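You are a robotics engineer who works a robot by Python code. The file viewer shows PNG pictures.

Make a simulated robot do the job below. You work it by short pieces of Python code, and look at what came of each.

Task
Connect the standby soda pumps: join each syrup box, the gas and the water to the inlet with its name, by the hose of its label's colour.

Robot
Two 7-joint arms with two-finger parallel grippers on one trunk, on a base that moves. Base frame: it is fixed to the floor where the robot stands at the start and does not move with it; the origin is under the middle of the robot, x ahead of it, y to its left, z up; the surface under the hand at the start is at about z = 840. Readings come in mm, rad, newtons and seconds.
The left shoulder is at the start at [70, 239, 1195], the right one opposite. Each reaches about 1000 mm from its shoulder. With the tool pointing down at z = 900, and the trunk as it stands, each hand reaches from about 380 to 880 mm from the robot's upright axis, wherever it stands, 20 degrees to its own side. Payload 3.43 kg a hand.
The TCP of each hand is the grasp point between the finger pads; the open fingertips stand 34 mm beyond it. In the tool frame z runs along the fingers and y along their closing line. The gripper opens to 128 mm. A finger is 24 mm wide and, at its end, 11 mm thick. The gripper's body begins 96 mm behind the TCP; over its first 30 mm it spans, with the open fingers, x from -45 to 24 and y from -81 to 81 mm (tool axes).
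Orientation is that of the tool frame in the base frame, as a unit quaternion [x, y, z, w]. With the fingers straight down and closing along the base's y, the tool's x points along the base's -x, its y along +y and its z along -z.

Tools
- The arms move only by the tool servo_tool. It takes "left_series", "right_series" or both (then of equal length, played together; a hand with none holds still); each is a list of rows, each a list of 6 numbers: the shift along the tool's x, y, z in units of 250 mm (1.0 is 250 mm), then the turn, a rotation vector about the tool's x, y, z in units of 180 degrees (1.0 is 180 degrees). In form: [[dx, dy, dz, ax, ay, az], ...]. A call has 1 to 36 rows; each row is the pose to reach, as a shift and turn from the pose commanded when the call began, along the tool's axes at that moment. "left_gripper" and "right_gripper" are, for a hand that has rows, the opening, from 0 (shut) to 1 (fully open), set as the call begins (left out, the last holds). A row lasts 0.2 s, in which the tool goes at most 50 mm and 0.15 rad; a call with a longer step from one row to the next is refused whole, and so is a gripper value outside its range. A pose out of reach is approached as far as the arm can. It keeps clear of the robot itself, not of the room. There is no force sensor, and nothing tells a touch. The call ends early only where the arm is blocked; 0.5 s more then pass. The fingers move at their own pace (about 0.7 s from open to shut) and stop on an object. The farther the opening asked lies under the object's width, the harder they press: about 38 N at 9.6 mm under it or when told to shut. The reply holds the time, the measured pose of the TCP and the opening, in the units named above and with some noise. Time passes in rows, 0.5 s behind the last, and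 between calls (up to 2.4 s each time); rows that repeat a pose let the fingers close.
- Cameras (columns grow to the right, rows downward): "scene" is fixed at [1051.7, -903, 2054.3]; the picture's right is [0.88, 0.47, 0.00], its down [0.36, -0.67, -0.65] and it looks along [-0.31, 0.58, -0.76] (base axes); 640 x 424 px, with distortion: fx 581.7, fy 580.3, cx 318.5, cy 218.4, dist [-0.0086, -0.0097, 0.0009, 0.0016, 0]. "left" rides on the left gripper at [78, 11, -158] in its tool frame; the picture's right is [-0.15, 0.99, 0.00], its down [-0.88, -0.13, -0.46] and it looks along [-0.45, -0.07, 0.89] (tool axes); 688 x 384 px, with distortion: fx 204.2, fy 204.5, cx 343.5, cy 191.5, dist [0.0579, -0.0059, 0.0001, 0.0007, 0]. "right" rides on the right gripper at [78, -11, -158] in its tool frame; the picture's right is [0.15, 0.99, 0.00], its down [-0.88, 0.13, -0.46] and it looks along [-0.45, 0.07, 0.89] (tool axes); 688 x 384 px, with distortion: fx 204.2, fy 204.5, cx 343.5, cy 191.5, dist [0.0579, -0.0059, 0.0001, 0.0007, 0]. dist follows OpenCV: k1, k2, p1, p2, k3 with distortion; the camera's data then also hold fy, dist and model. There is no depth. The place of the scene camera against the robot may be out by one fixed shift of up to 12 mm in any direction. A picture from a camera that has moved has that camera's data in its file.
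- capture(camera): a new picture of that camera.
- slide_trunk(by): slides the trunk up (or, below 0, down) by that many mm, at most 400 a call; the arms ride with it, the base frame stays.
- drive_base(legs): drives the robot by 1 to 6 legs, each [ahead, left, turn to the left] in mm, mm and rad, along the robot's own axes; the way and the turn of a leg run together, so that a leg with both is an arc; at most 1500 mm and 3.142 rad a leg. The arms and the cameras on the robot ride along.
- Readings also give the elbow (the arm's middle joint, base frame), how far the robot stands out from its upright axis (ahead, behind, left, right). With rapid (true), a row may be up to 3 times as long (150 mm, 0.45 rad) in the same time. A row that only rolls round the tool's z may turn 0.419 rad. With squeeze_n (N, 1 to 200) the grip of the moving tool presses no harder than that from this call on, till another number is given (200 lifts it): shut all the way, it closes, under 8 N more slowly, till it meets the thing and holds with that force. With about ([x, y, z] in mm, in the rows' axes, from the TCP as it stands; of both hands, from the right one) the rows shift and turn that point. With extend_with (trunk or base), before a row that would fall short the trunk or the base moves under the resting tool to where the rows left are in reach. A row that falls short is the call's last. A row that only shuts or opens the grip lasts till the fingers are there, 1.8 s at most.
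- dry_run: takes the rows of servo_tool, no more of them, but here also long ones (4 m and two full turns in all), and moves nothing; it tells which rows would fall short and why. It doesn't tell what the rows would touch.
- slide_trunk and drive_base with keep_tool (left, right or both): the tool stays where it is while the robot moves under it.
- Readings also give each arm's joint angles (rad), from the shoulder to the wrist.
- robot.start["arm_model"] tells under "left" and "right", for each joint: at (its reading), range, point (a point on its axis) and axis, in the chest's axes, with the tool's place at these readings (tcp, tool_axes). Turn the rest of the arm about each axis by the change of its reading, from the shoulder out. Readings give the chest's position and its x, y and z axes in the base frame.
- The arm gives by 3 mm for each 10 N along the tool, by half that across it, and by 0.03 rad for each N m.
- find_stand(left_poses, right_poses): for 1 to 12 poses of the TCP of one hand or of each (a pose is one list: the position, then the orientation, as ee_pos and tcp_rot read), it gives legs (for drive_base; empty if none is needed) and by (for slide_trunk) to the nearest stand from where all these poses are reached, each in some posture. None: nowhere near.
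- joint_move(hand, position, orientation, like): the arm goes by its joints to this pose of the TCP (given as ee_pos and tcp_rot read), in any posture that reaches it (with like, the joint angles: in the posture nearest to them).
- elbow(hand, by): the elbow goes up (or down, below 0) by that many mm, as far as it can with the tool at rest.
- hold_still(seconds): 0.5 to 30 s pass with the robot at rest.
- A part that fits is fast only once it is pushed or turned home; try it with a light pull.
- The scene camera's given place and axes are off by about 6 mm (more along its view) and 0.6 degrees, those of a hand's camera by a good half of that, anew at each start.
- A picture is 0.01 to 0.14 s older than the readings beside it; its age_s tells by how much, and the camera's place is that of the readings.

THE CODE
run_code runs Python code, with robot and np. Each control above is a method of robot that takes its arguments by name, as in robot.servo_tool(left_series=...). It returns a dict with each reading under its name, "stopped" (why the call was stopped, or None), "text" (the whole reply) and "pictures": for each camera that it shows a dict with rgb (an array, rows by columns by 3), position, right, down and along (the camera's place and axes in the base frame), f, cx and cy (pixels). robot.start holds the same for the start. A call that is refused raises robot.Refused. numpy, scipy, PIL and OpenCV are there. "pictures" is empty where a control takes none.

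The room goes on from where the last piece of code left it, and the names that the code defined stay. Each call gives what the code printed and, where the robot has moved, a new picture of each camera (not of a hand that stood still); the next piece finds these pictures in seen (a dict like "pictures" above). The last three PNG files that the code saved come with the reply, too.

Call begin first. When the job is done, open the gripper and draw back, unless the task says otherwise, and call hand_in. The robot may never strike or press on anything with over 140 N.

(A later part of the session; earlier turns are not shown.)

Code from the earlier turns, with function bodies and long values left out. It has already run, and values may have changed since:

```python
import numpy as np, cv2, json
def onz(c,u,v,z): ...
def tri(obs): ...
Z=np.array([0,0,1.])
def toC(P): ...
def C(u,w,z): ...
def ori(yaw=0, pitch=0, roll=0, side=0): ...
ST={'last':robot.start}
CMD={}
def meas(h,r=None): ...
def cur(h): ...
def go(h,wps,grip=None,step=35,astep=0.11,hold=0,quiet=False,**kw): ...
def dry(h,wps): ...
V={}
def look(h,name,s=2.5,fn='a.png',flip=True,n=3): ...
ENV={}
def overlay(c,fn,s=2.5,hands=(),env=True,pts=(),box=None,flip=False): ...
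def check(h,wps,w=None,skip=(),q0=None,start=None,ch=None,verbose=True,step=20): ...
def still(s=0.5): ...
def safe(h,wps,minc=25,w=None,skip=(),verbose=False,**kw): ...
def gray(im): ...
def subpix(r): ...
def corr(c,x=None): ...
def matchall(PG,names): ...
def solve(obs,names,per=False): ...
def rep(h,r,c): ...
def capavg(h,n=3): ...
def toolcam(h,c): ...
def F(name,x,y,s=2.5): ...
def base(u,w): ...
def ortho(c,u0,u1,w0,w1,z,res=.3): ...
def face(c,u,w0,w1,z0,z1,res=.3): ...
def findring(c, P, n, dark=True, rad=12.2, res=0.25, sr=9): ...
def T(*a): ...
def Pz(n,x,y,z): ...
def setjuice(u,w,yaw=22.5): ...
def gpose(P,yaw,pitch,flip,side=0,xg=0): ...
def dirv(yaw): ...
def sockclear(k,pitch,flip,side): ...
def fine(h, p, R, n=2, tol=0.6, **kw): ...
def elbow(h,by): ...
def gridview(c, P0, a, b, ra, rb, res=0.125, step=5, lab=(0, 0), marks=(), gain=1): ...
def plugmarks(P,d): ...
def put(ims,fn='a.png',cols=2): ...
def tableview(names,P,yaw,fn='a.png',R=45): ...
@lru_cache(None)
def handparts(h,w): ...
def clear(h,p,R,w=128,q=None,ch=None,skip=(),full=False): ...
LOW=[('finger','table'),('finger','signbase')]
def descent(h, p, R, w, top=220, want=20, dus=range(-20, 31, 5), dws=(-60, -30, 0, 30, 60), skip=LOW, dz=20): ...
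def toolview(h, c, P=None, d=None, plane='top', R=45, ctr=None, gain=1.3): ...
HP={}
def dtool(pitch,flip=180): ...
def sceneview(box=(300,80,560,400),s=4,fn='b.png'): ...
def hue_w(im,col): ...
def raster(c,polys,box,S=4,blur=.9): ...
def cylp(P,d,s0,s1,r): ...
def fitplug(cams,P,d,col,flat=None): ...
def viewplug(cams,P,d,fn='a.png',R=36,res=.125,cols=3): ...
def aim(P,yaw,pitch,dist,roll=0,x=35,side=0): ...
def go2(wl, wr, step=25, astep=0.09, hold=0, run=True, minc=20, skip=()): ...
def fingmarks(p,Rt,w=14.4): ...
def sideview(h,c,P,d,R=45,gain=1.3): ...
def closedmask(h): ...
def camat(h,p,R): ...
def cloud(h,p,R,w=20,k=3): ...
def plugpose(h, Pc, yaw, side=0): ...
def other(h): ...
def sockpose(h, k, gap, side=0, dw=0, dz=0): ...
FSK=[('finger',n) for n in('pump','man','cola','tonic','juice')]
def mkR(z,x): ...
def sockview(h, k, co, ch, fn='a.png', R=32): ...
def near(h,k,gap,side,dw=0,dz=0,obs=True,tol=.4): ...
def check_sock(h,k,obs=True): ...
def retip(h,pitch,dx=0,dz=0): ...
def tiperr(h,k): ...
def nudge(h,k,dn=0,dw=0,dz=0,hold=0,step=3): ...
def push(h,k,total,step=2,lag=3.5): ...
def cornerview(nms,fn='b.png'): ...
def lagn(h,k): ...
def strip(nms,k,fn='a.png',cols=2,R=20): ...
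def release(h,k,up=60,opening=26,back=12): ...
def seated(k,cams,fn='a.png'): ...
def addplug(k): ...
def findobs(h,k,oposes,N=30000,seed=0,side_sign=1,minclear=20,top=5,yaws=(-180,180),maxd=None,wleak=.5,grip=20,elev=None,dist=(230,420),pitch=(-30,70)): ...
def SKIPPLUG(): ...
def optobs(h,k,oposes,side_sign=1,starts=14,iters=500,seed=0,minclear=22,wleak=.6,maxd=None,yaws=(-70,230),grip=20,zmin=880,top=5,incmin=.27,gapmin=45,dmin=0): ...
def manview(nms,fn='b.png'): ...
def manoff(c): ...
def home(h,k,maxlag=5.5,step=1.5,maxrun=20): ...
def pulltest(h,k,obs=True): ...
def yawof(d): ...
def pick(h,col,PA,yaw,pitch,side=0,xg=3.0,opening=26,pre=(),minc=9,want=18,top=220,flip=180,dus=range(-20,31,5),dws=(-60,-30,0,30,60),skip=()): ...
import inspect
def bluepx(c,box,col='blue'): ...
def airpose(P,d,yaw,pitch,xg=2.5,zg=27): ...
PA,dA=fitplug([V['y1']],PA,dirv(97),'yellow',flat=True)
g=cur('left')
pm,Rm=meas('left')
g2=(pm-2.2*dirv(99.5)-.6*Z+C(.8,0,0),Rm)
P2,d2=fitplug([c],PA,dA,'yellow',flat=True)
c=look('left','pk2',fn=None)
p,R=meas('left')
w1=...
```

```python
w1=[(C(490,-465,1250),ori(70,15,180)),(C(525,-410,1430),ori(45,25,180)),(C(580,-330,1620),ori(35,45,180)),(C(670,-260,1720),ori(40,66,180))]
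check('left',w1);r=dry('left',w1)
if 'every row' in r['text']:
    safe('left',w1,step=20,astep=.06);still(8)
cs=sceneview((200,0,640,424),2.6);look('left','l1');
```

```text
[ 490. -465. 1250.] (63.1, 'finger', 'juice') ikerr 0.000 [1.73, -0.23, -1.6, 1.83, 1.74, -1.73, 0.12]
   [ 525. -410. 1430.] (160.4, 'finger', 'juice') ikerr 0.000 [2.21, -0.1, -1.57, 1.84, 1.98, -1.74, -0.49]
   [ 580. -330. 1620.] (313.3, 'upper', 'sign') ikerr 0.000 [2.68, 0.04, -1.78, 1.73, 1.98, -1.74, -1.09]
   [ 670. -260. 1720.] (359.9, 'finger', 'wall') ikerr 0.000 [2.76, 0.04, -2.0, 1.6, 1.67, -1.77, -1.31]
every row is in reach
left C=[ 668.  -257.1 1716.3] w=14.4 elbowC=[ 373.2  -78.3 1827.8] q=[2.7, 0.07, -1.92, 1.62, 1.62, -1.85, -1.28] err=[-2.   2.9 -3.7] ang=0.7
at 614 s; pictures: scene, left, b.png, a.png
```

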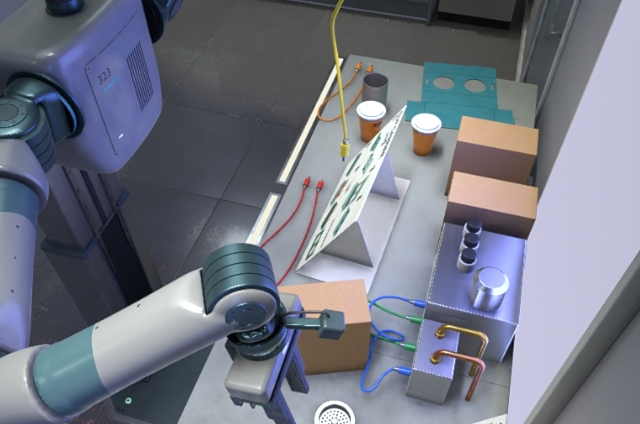

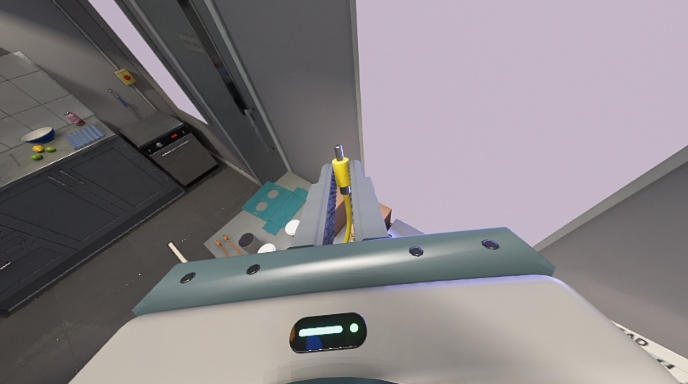

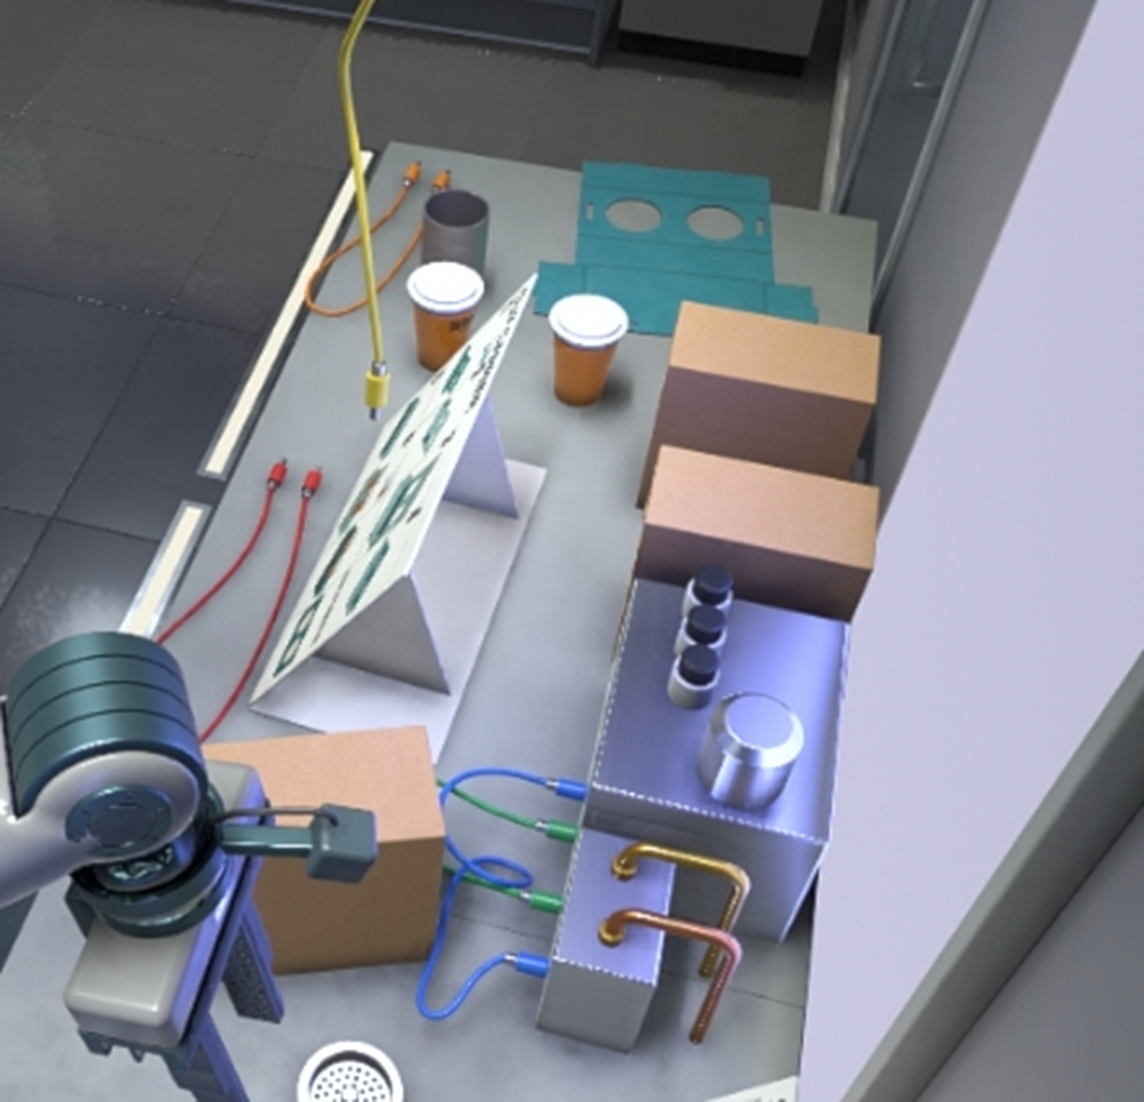

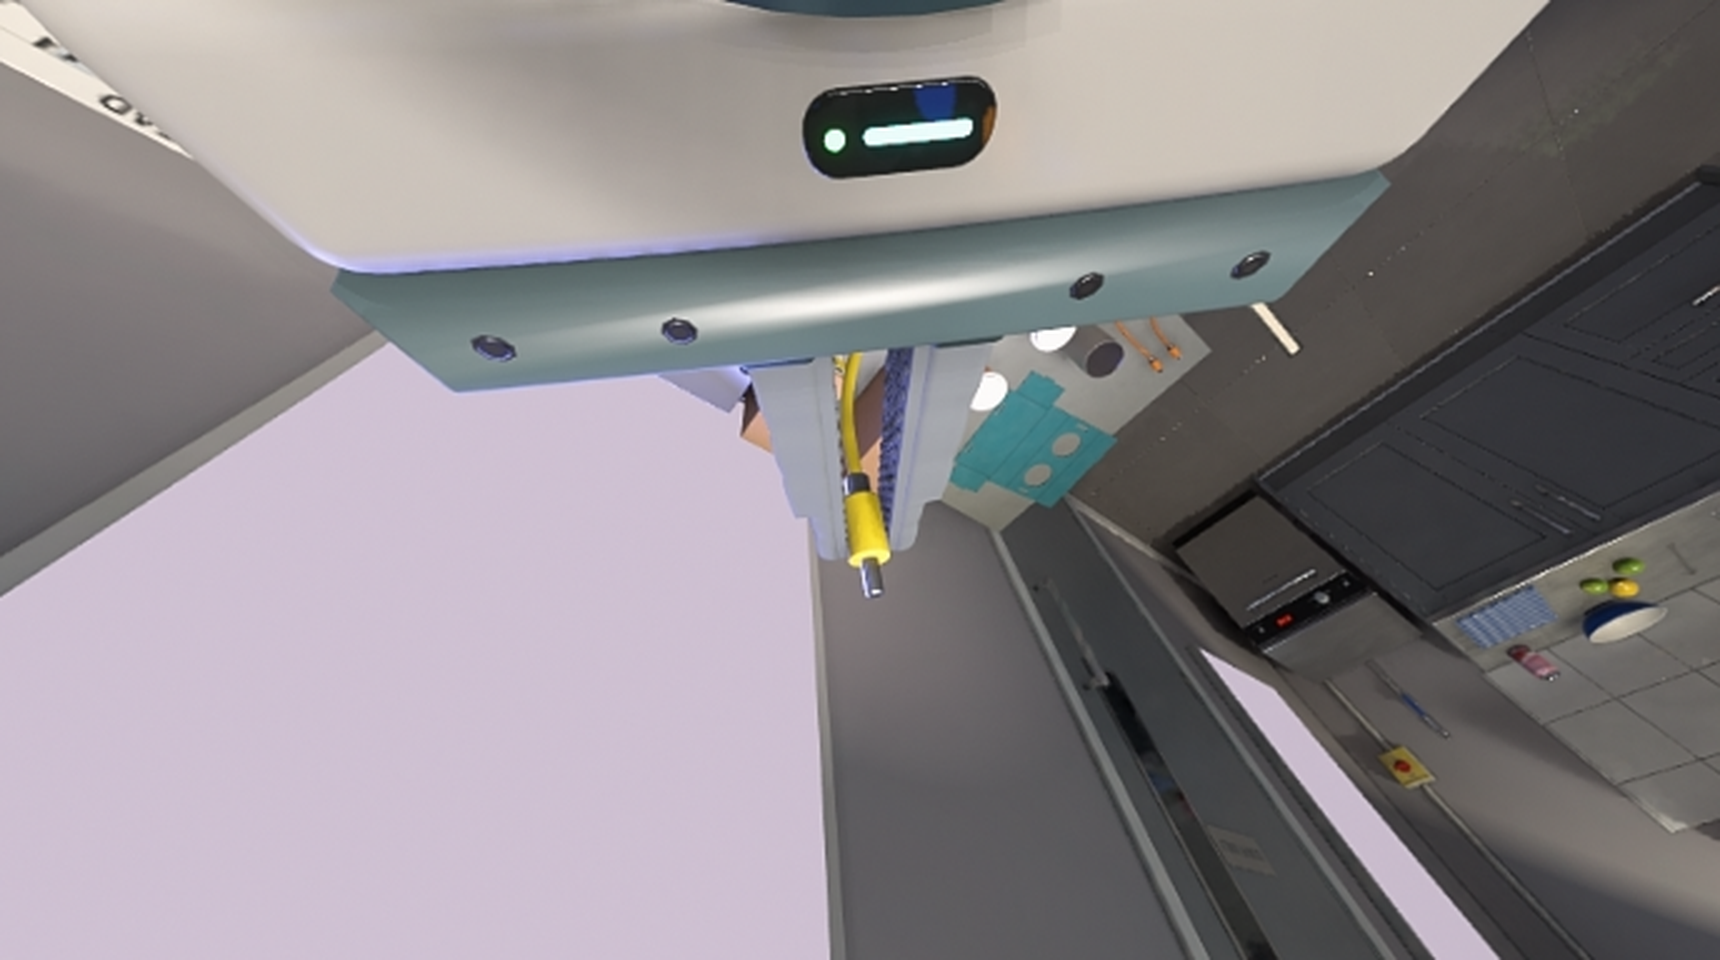

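```python
sp=(corr(cs),200+376/2.6-.5,389/2.6-.5)
for z in(1230,1270,1310): print(toC(onz(*sp,z)))
Bg=onz(*sp,1265)
rw=[(C(720,-700,1360),ori(-40,0,180)),(C(710,-600,1350),ori(115,35,0)),aim(Bg,100,76,170)]
check('right',rw);r=dry('right',rw)
safe('right',rw,grip=44/128);still(1);look('right','d1',flip=False);cs=capavg('scene')
```

```text
[ 640.9 -212.7 1230. ]
[ 651.2 -255.4 1270. ]
[ 661.4 -298.1 1310. ]
   [ 720. -700. 1360.] (241.7, 'upper', 'juice') ikerr 0.000 [1.78, 0.96, -1.47, 1.66, -1.42, 1.84, 1.43]
   [ 710. -600. 1350.] (236.6, 'upper', 'juice') ikerr 0.000 [1.72, 0.92, -1.53, 1.5, -0.89, 1.62, 1.79]
   [ 677.1 -404.2 1340.1] (172.5, 'forearm', 'juice') ikerr 0.000 [1.34, 0.89, -1.37, 1.79, -0.5, 0.89, 1.85]
every row is in reach
right C=[ 677.8 -401.3 1338.8] w=44.3 elbowC=[ 473.  -863.5 1362. ] q=[1.25, 0.87, -1.22, 1.79, -0.6, 0.95, 1.95] err=[ 0.7  2.9 -1.3] ang=0.4
at 619 s; pictures: scene, right, a.png
```

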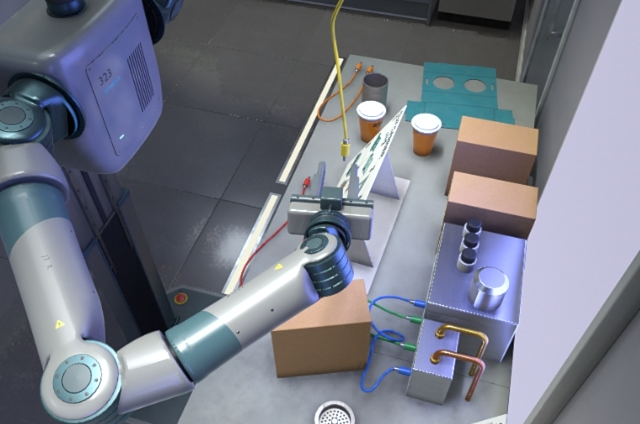

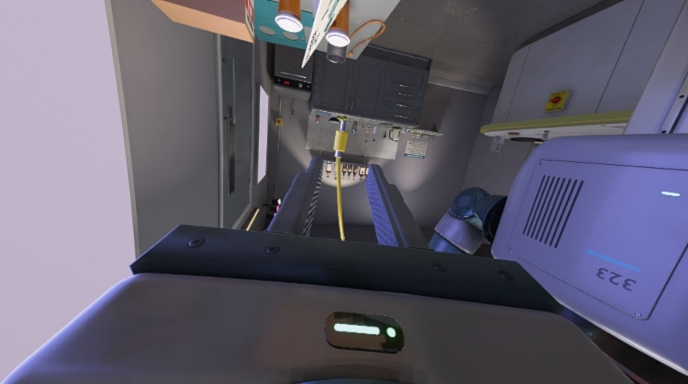

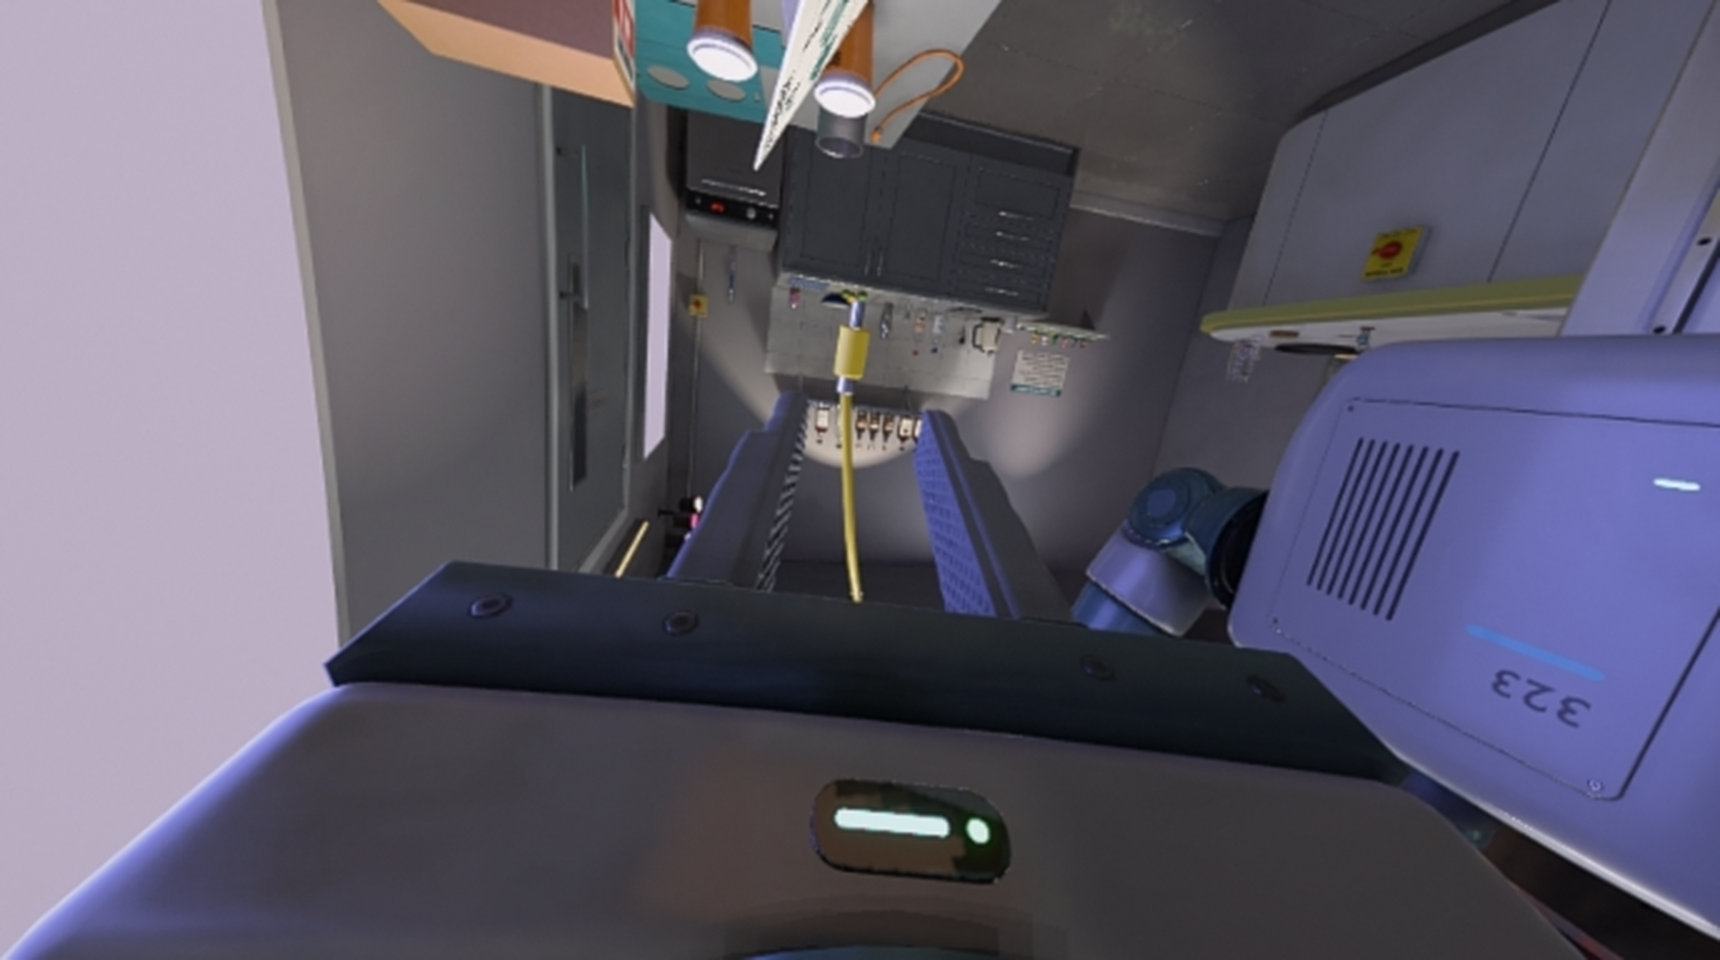

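```python
Bg,e=tri([sp,(corr(V['d1']),851/2.5-.5,352/2.5-.5)]);print(toC(Bg),e)
safe('right',aim(Bg,135,78,95));still(1.5);look('right','d2',fn=None)
safe('right',[aim(Bg,110,78,95),aim(Bg,85,78,90)]);still(1);look('right','d3',fn=None)
Pb,db=fitplug([V['d2'],V['d3']],Bg,-Z,'yellow');print(toC(Pb),toC(db*100))
viewplug([V['d2'],V['d3']],Pb,db)
```

```text
[ 661.2 -288.8 1301.5] [1.9, 1.9]
right C=[ 722.9 -346.  1355. ] w=44.3 elbowC=[ 592.4 -680.6 1374.9] q=[1.38, 0.37, -1.24, 1.04, -0.49, 1.75, 1.67] err=[ 1.1  3.4 -0.5] ang=0.4
right C=[ 653.8 -367.2 1352.6] w=44.3 elbowC=[ 457.7 -885.1 1385.7] q=[1.34, 0.95, -1.38, 2.09, -0.81, 0.46, 2.24] err=[-0.3  2.1 -1.9] ang=0.5
[ 661.2 -285.9 1301.7] [ -1.1  -9.2 -99.6]
at 626 s; pictures: scene, right, a.png
```

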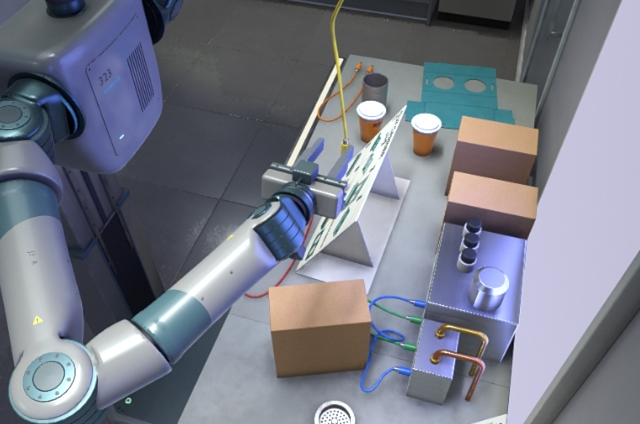

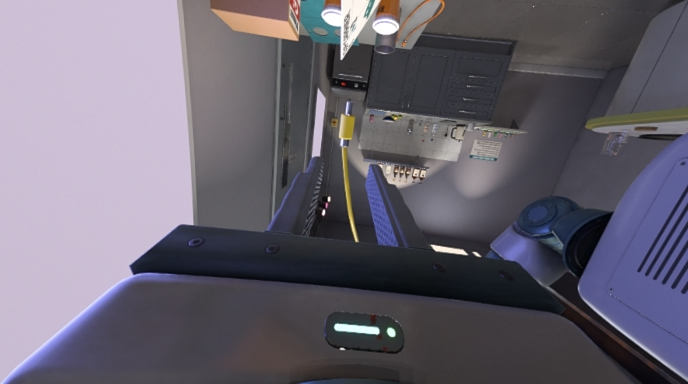

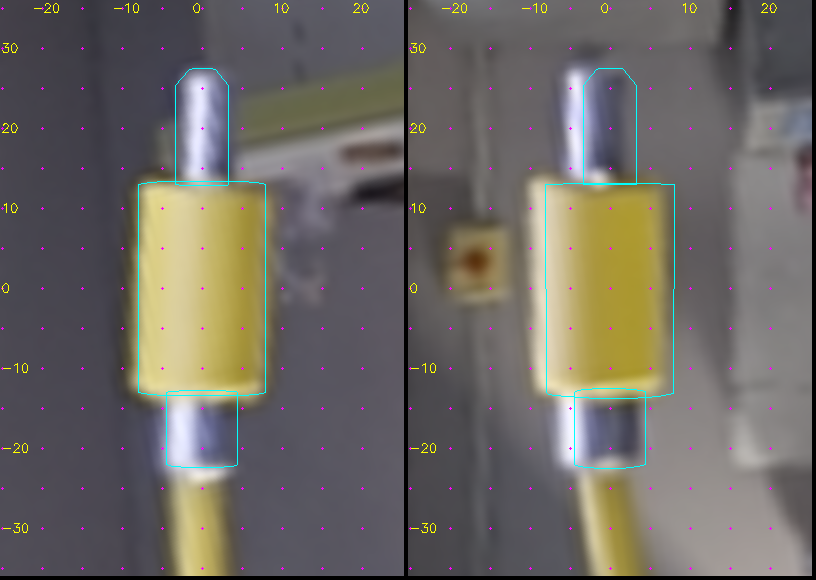

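```python
def fixplug(cams,P,d,offs):
    # offs: per view (sideways mm, along the plug mm, sideways slope) as read off viewplug
    A=[];y=[];A2=[];y2=[]
    for c,o in zip(cams,offs):
        n=P-c['position'];n/=np.linalg.norm(n);b=d-n*(d@n);b/=np.linalg.norm(b);a=np.cross(n,b)
        A+=[a,b];y+=[o[0],o[1]];A2+=[a];y2+=[o[2]]
    P2=P+np.linalg.lstsq(np.array(A),np.array(y),rcond=None)[0];d2=d+np.linalg.lstsq(np.r_[A2,[d]],np.r_[y2,0],rcond=None)[0]
    return P2,d2/np.linalg.norm(d2)
Pb,db=fixplug([V['d2'],V['d3']],Pb,db,[(-.1,-.2,0),(-1.3,0,-.02)]);print(toC(Pb),toC(db*100))
viewplug([V['d2'],V['d3']],Pb,db,'c.png')
g=airpose(Pb,db,85,14,xg=3,zg=27)
safe('right',[(g[0]-60*g[1][:,2],g[1]),g],step=14,hold=1);fine('right',*g);still()
c=look('right','d5',fn=None);p,R=c['tcp'];print(R.T@(Pb-p),R.T@db)
viewplug([V['d5']],Pb,db)
```

```text
[ 662.5 -286.9 1301.9] [  0.8 -10.9 -99.4]
right C=[ 658.3 -309.5 1312.9] w=44.3 elbowC=[ 507.8 -843.  1424.8] q=[1.52, 0.8, -1.64, 2.07, -1.06, 0.34, 2.49] err=[-1.8  1.6 -1.1] ang=0.4
[ 3.1 -1.  28.4] [ 1.  -0.   0.2]
at 631 s; pictures: scene, right, c.png, a.png
```

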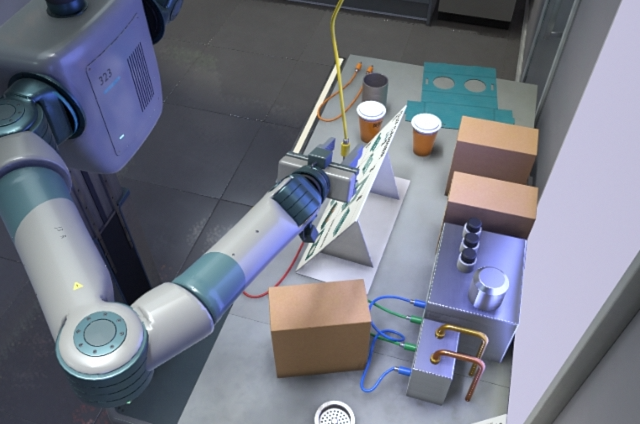

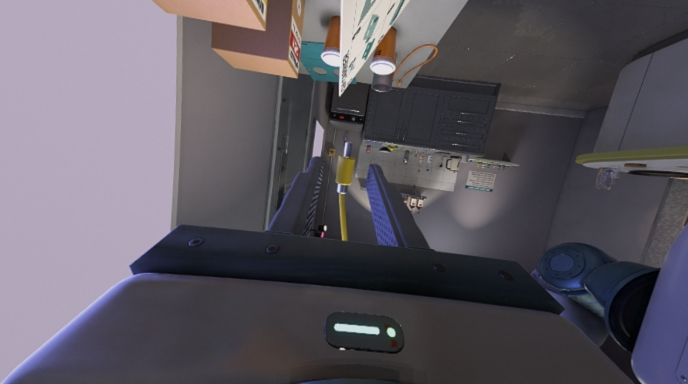

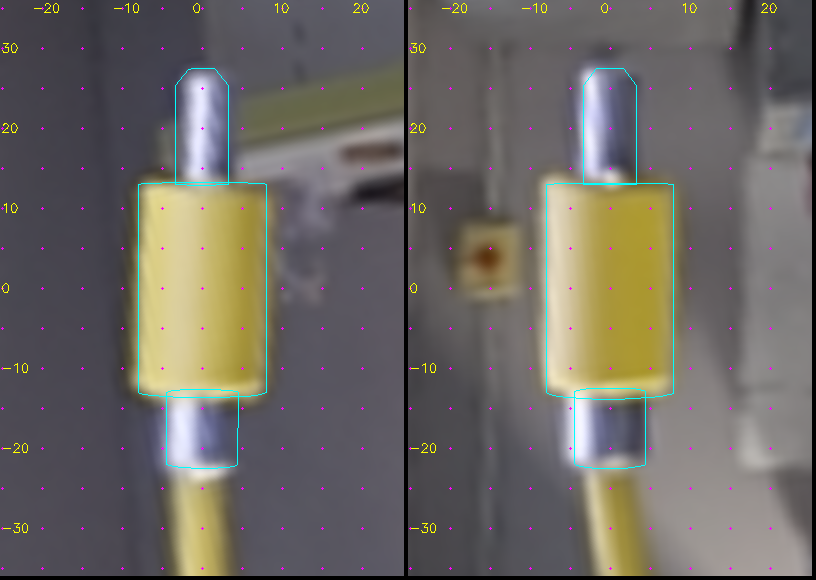

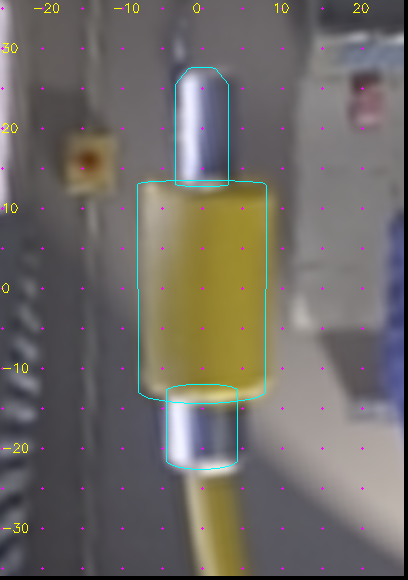

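```python
g2=cur('right')
go('right',g2,grip=22/128,hold=2,quiet=True);go('right',g2,grip=0,hold=3);still()
c=look('right','d6',fn=None);p,R=c['tcp'];HP['right']=[R.T@(Pb-p)*[1,0,1],dtool(14)];print(HP['right'])
put([toolview('right',c,*HP['right'])],'c.png')
wl=[(C(680,-200,1660),ori(50,55,180)),(C(720,-130,1520),ori(65,30,180)),(C(780,-130,1330),ori(75,10,180))]
wr=[(C(670,-360,1340),ori(85,60,0)),(C(720,-430,1350),ori(90,30,0)),(C(780,-460,1330),ori(-80,5,180))]
if abs(ST['last']['right_gripper_width']-14.5)<1:
    go2(wl,wr,run=False)
    if go2(wl,wr,step=22,astep=.08): base(112,-128)
sceneview((200,0,640,424),2.6);
```

```text
right C=[ 659.8 -312.1 1313.4] w=14.5 elbowC=[ 508.  -842.8 1428. ] q=[1.53, 0.8, -1.64, 2.08, -1.07, 0.34, 2.5] err=[-0.3 -1.  -0.6] ang=0.1
[array([ 2.8, -0. , 28. ]), array([1. , 0. , 0.2])]
   [ 680. -200. 1660.] (346.8, 'finger', 'wall') ikerr 0.000 [2.71, 0.11, -2.09, 1.63, 1.82, -1.76, -1.21]
   [ 720. -130. 1520.] (301.1, 'finger', 'wall') ikerr 0.000 [2.51, 0.29, -2.2, 1.62, 2.0, -1.63, -1.05]
   [ 780. -130. 1330.] (170.8, 'finger', 'sign') ikerr 0.000 [2.17, 0.38, -2.24, 1.53, 2.03, -1.34, -0.94]
   [ 670. -360. 1340.] (148.5, 'finger', 'sign') ikerr 0.000 [1.67, 0.86, -1.65, 2.04, -1.01, 0.57, 2.55]
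   [ 720. -430. 1350.] (180.6, 'finger', 'sign') ikerr 0.000 [1.91, 0.72, -1.76, 1.76, -1.02, 1.13, 2.52]
   [ 780. -460. 1330.] (215.6, 'finger', 'juice') ikerr 0.000 [2.0, 0.41, -1.94, 1.48, -1.22, 1.5, 2.38]
plug distance 329 390 hand gap 197 (170.8, 'finger', 'sign') 0.0 (148.5, 'finger', 'sign') 0.0
plug distance 329 390 hand gap 197 (170.8, 'finger', 'sign') 0.0 (148.5, 'finger', 'sign') 0.0
left C=[ 778.1 -127.  1325.9] w=14.4 elbowC=[ 533.8   79.6 1629.2] q=[2.09, 0.44, -2.1, 1.56, 1.92, -1.42, -0.88] err=[-1.9  3.  -4.1] ang=0.5
right C=[ 779.6 -460.4 1330.3] w=14.5 elbowC=[ 555.6 -701.  1597.8] q=[1.99, 0.43, -1.92, 1.5, -1.24, 1.5, 2.39] err=[-0.4 -0.4  0.3] ang=0.2
None [ 116.1 -128.9    0. ] 0.28833902066879297
left C=[ 776.9   65.  1326.4] w=14.4 elbowC=[ 536.   271.  1631.6] q=[2.09, 0.44, -2.1, 1.55, 1.92, -1.43, -0.88]
right C=[ 782.2 -267.7 1329. ] w=14.5 elbowC=[ 563.4 -511.  1598.6] q=[1.99, 0.42, -1.92, 1.5, -1.24, 1.5, 2.39]
at 642 s; pictures: scene, right, left, c.png, b.png
```

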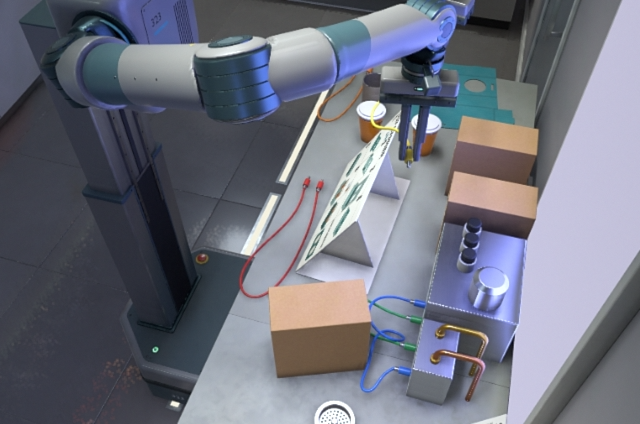

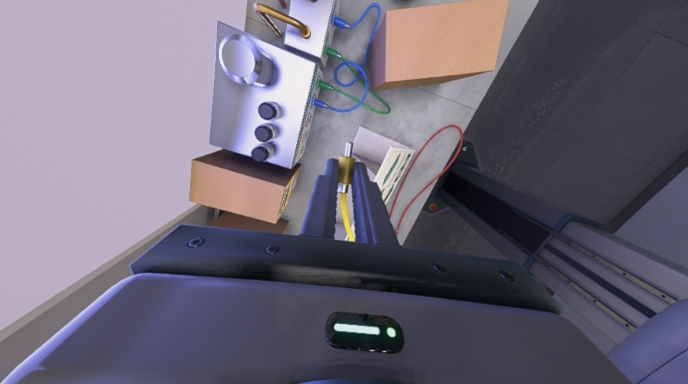

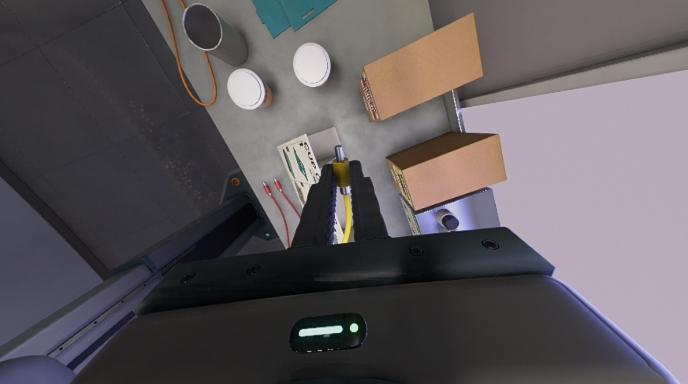

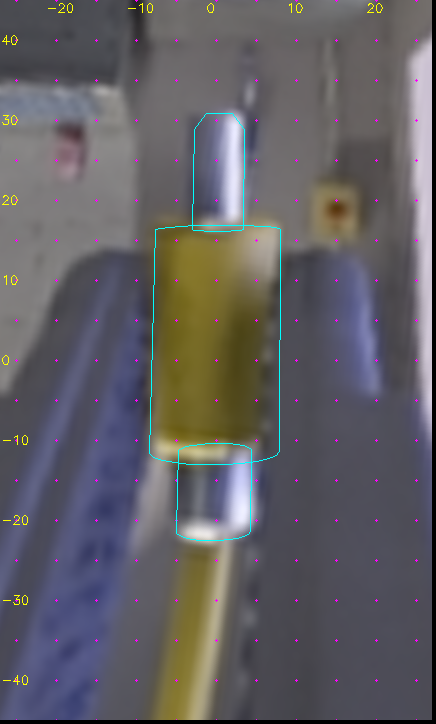

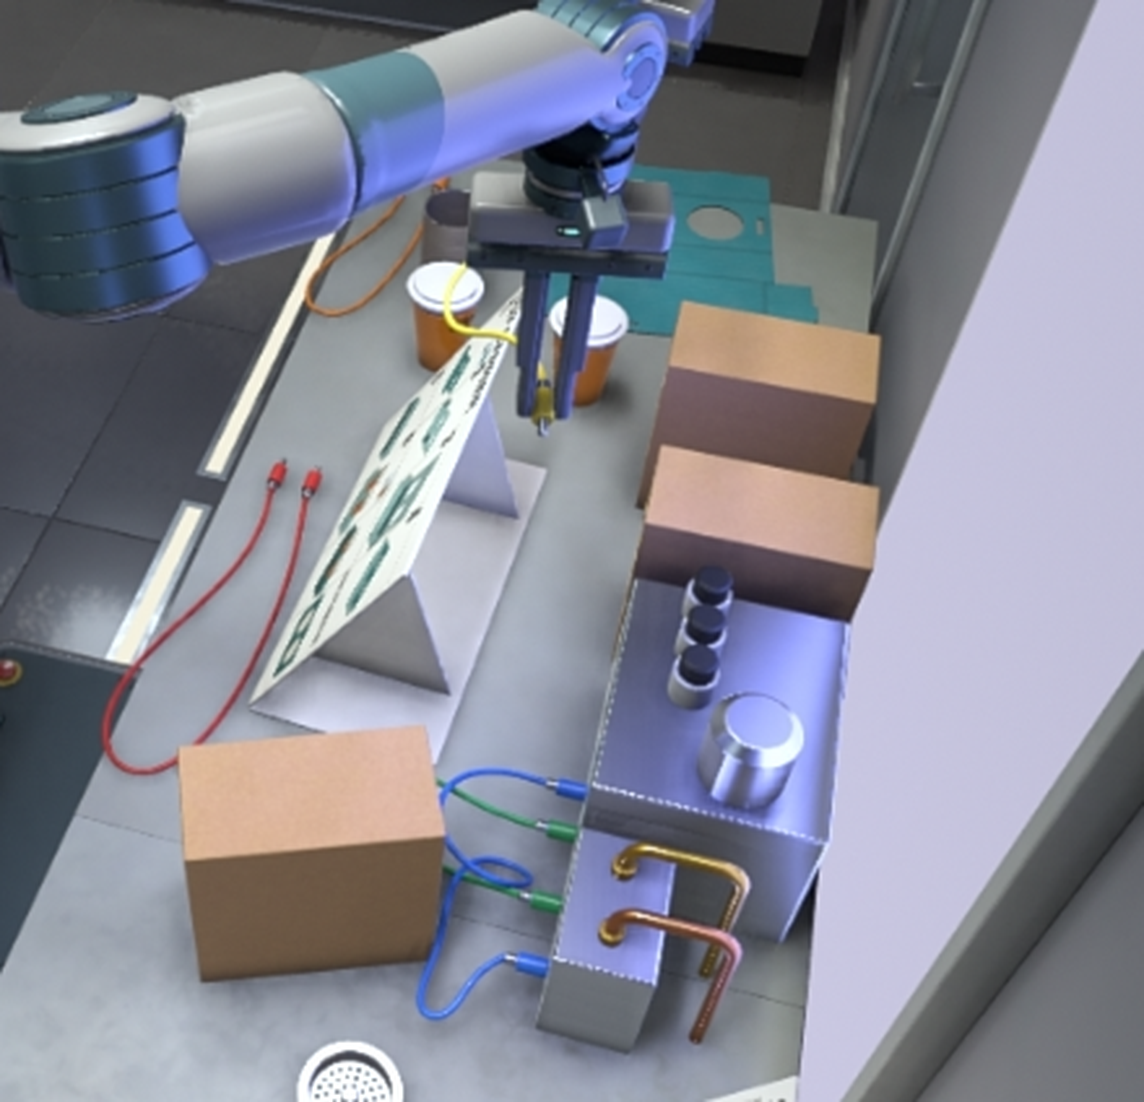

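```python
op=[sockpose('right','iT',g_,8) for g_ in(2,-15,14)]
print([clear('right',*o,16,skip=FSK+SKIPPLUG()) for o in op])
o1=optobs('left','iT',op,side_sign=1,yaws=(-40,140),maxd=300,starts=14,iters=450,minclear=20)
op2=[sockpose('left','tonic',g_,0) for g_ in(2,-15,14)]
o2=optobs('right','tonic',op2,side_sign=-1,yaws=(-140,40),maxd=300,starts=14,iters=450,minclear=20)
```

```text
[(35.4, 'cam', 'heads'), (21.1, 'body', 'pump'), (27.7, 'wrist', 'sign')]
0 f 0.85 sz 0.67 leak 0.30 inc 0.31 [ 710.3 -121.2  921.1] ypS [ 60. -54.  -1.] cam [808.5  24.6 951.7] way (-37.4, 'forearm', 'sign') ik 0.00 50 [598.  94.] [1.0, 0.2, -1.7, 0.8, 2.4, -1.2, -2.0]
1 f 1.41 sz 0.85 leak 0.92 inc 0.30 [ 730.4  -90.5 1145.5] ypS [ 81. -66.  32.] cam [ 763.9   84.5 1135.8] way (20.7, 'finger', 'sign') ik 0.00 54 [593.  22.] [1.2, 0.5, -1.5, 1.2, 2.6, -1.2, -1.1]
0 f 0.82 sz 0.67 leak 0.27 inc 0.31 [ 717.  -139.4  962.6] ypS [-66. -68.  -6.] cam [ 796.8 -296.   949.9] way (-2.5, 'finger', 'sign') ik 0.00 46 [111.  79.] [1.0, 0.3, -1.5, 0.8, -0.7, 1.3, 1.3]
1 f 1.13 sz 0.86 leak 0.46 inc 0.38 [ 694.4 -146.3  970.5] ypS [-77. -50. -43.] cam [ 769.6 -303.6  996. ] way (-2.5, 'finger', 'sign') ik 0.00 45 [ 96. 249.] [1.1, 0.2, -1.7, 0.7, -0.7, 1.5, 1.9]
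2 f 1.44 sz 0.92 leak 0.88 inc 0.27 [ 789.  -263.3  910.7] ypS [32. 30. 12.] cam [ 789.7 -293.1 1084.4] way (-0.6, 'body', 'sign') ik 0.00 108 [257.  12.] [1.2, 0.6, -1.9, 1.5, -2.0, 0.4, 0.7]
3 f 1.58 sz 1.01 leak 0.68 inc 0.27 [ 749.6 -243.7  908.1] ypS [ 0. 13. 31.] cam [ 788.3 -322.3 1060.9] way (-2.2, 'body', 'sign') ik 0.00 104 [236.  39.] [1.2, 0.6, -1.9, 1.5, -1.7, 0.4, 1.0]
4 f 1.71 sz 1.14 leak 0.54 inc 0.26 [ 739.4 -245.5  908.6] ypS [-30.  -7.  31.] cam [ 786.  -351.  1041.8] way (-2.2, 'body', 'sign') ik 0.00 108 [205.  88.] [1.2, 0.6, -1.9, 1.5, -1.6, 0.5, 1.3]
at 642 s; pictures: none, as the robot has not moved
```

```python
src=inspect.getsource(optobs)
src=src.replace('gapmin=45,dmin=0):','gapmin=45,dmin=0,wz=1140,ps=(-45,45)):').replace("pen+=max(0,yaws[0]-x[3]","pen+=max(0,wz-(p-236*R[:,2])[2])*.05\n        pen+=max(0,yaws[0]-x[3]").replace('rng.uniform(-30,50)','rng.uniform(*ps)').replace('rng.uniform(70,140)','rng.uniform(40,140)')
i=src.index("        p0,R_0=cur(h)")
src=src[:i]+'''        q,e=ik(h,p-fkoff(h),R,np.array(ST['last'][h+'_joint angles']),None)
        print(len(out),'f %.2f sz %.2f leak %.2f inc %.2f'%(f,sz,leak,inc),toC(p),'ypS',x[3:].round(),'cam',toC(p+R@tc['position']),clear(h,p,R,grip,q),'ik %.2f'%e,round(gap),np.round(px),np.round(q,1).tolist());out.append((p,R))
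        if len(out)>=top: break
    return out
'''
exec(src.replace('def optobs','def optobs2'))
o1=optobs2('left','iT',op,side_sign=1,yaws=(-40,140),maxd=320,starts=24,iters=450,minclear=20,incmin=.17,top=7)
o2=optobs2('right','tonic',op2,side_sign=-1,yaws=(-140,40),maxd=320,starts=16,iters=450,minclear=20,incmin=.17)
```

```text
0 f 1.33 sz 0.95 leak 0.64 inc 0.18 [ 937.    -0.6 1101.4] ypS [139. -69.  -5.] cam [ 811.6  125.5 1086.4] (26.5, 'finger', 'tonic') ik 0.00 146 [150.  29.] [1.4, 0.6, -2.1, 1.4, 2.1, 0.3, -0.5]
1 f 1.35 sz 0.84 leak 0.85 inc 0.20 [ 738.7  -64.9 1142.9] ypS [ 72. -66.  29.] cam [ 801.4  101.8 1132.1] (20.7, 'finger', 'sign') ik 0.00 76 [597.  13.] [1.3, 0.5, -1.7, 1.0, 2.7, -1.4, -1.3]
2 f 1.39 sz 0.82 leak 0.93 inc 0.21 [ 749.6  -91.2 1143.1] ypS [ 76. -65.  34.] cam [ 801.    79.5 1134.6] (27.6, 'finger', 'sign') ik 0.00 49 [598.  21.] [1.3, 0.4, -1.7, 1.0, 2.7, -1.4, -1.2]
3 f 1.41 sz 1.01 leak 0.66 inc 0.23 [ 761.7  -56.4 1105.2] ypS [ 82. -69.  12.] cam [ 794.1  118.2 1088.2] (21.1, 'finger', 'sign') ik 0.00 65 [471.   9.] [1.2, 0.6, -1.6, 1.2, 2.7, -1.1, -1.5]
4 f 1.45 sz 1.03 leak 0.70 inc 0.25 [ 765.4  -63.6 1111.6] ypS [ 85. -68.  19.] cam [ 786.2  112.9 1095.8] (23.1, 'cam', 'sign') ik 0.00 61 [480.  20.] [1.2, 0.6, -1.6, 1.2, 2.7, -1.1, -1.4]
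5 f 1.85 sz 1.53 leak 0.54 inc 0.21 [772.8 -60.  940.6] ypS [ 83. -32.   6.] cam [ 812.4   86.7 1034.2] (20.1, 'body', 'tonic') ik 0.00 82 [438. 194.] [1.2, 0.4, -1.9, 1.1, 2.1, -0.9, -1.3]
6 f 1.88 sz 1.54 leak 0.57 inc 0.27 [745.6 -67.4 981.1] ypS [ 94. -35.  34.] cam [ 791.2   92.3 1046.4] (20.0, 'body', 'sign') ik 0.00 67 [463. 212.] [1.2, 0.3, -1.9, 0.9, 2.5, -1.2, -1.1]
0 f 1.17 sz 0.83 leak 0.56 inc 0.22 [ 718.7 -262.6  913.8] ypS [-50. -17.  -0.] cam [ 802.9 -345.7 1044.4] (20.5, 'finger', 'supR') ik 0.00 87 [ 91. 173.] [1.3, 0.5, -2.0, 1.3, -1.4, 1.0, 1.7]
1 f 1.17 sz 0.60 leak 0.85 inc 0.17 [ 743.3 -252.7  915.2] ypS [-13.  -4.   8.] cam [ 825.5 -282.6 1068.2] (21.1, 'flange', 'sign') ik 0.00 69 [96. 13.] [1.3, 0.4, -2.0, 1.4, -1.6, 0.9, 1.2]
2 f 1.18 sz 0.70 leak 0.80 inc 0.17 [ 757.1 -271.6  915. ] ypS [-2.  4. 15.] cam [ 820.  -305.7 1076. ] (20.5, 'wrist', 'sign') ik 0.00 97 [148.   9.] [1.3, 0.5, -2.0, 1.4, -1.6, 0.7, 1.0]
3 f 1.19 sz 0.69 leak 0.73 inc 0.17 [ 747.7 -270.2  912.9] ypS [-8. -1. 17.] cam [ 820.1 -314.9 1067.2] (21.1, 'body', 'juice') ik 0.00 100 [136.  12.] [1.3, 0.5, -2.0, 1.4, -1.5, 0.7, 1.0]
4 f 1.23 sz 0.85 leak 0.64 inc 0.18 [ 744.3 -291.8  916.7] ypS [-40.  -5.   5.] cam [ 810.  -351.5 1069. ] (20.3, 'flange', 'sign') ik 0.00 101 [103. 166.] [1.4, 0.5, -2.1, 1.4, -1.6, 0.9, 1.7]
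at 642 s; pictures: none, as the robot has not moved
```

```python
for n in('sign','signbase','supR','supR2','supL','supL2','tonic','cola','wall','cup2'):
    o=ENV[n]
    if o[0]=='box':
        cs_=np.array([[(i>>k&1)*2-1 for k in range(3)] for i in range(8)])*o[3]@o[2].T+o[1]
        print(n,[tuple(toC(x).round().astype(int).tolist()) for x in cs_])
    else: print(n,o)
c=look('left','l1',fn=None);overlay(c,'a.png',flip=True);c=look('right','r1',fn=None);overlay(c,'b.png',flip=True)
```

```text
sign [(542, -282, 844), (546, -282, 842), (574, 138, 844), (578, 138, 842), (690, -293, 1106), (694, -293, 1104), (722, 127, 1106), (726, 127, 1104)]
signbase [(531, -278, 840), (733, -294, 840), (563, 142, 840), (765, 126, 840), (531, -278, 843), (733, -294, 843), (563, 142, 843), (765, 126, 843)]
supR [(709, -212, 837), (728, -214, 843), (709, -207, 837), (728, -208, 843), (650, -208, 1047), (669, -209, 1053), (650, -202, 1047), (669, -204, 1053)]
supR2 [(618, -205, 840), (688, -211, 840), (619, -199, 840), (689, -205, 840), (618, -205, 960), (688, -211, 960), (619, -199, 960), (689, -205, 960)]
supL [(727, 41, 837), (746, 39, 843), (727, 46, 837), (746, 45, 843), (668, 45, 1047), (687, 44, 1053), (668, 51, 1047), (687, 49, 1053)]
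supL2 [(636, 48, 840), (706, 42, 840), (637, 54, 840), (707, 48, 840), (636, 48, 960), (706, 42, 960), (637, 54, 960), (707, 48, 960)]
tonic [(874, -126, 840), (1072, -127, 840), (875, -22, 840), (1073, -23, 840), (874, -126, 1050), (1072, -127, 1050), (875, -22, 1050), (1073, -23, 1050)]
cola [(865, 93, 840), (1063, 90, 840), (867, 197, 840), (1065, 194, 840), (865, 93, 1050), (1063, 90, 1050), (867, 197, 1050), (1065, 194, 1050)]
wall [(1100, -2500, 0), (1300, -2500, 0), (1100, 1500, 0), (1300, 1500, 0), (1100, -2500, 2500), (1300, -2500, 2500), (1100, 1500, 2500), (1300, 1500, 2500)]
cup2 ('cyl', array([706.4, 412.8, 898.5]), 48, 58.5)
at 642 s; pictures: a.png, b.png
```

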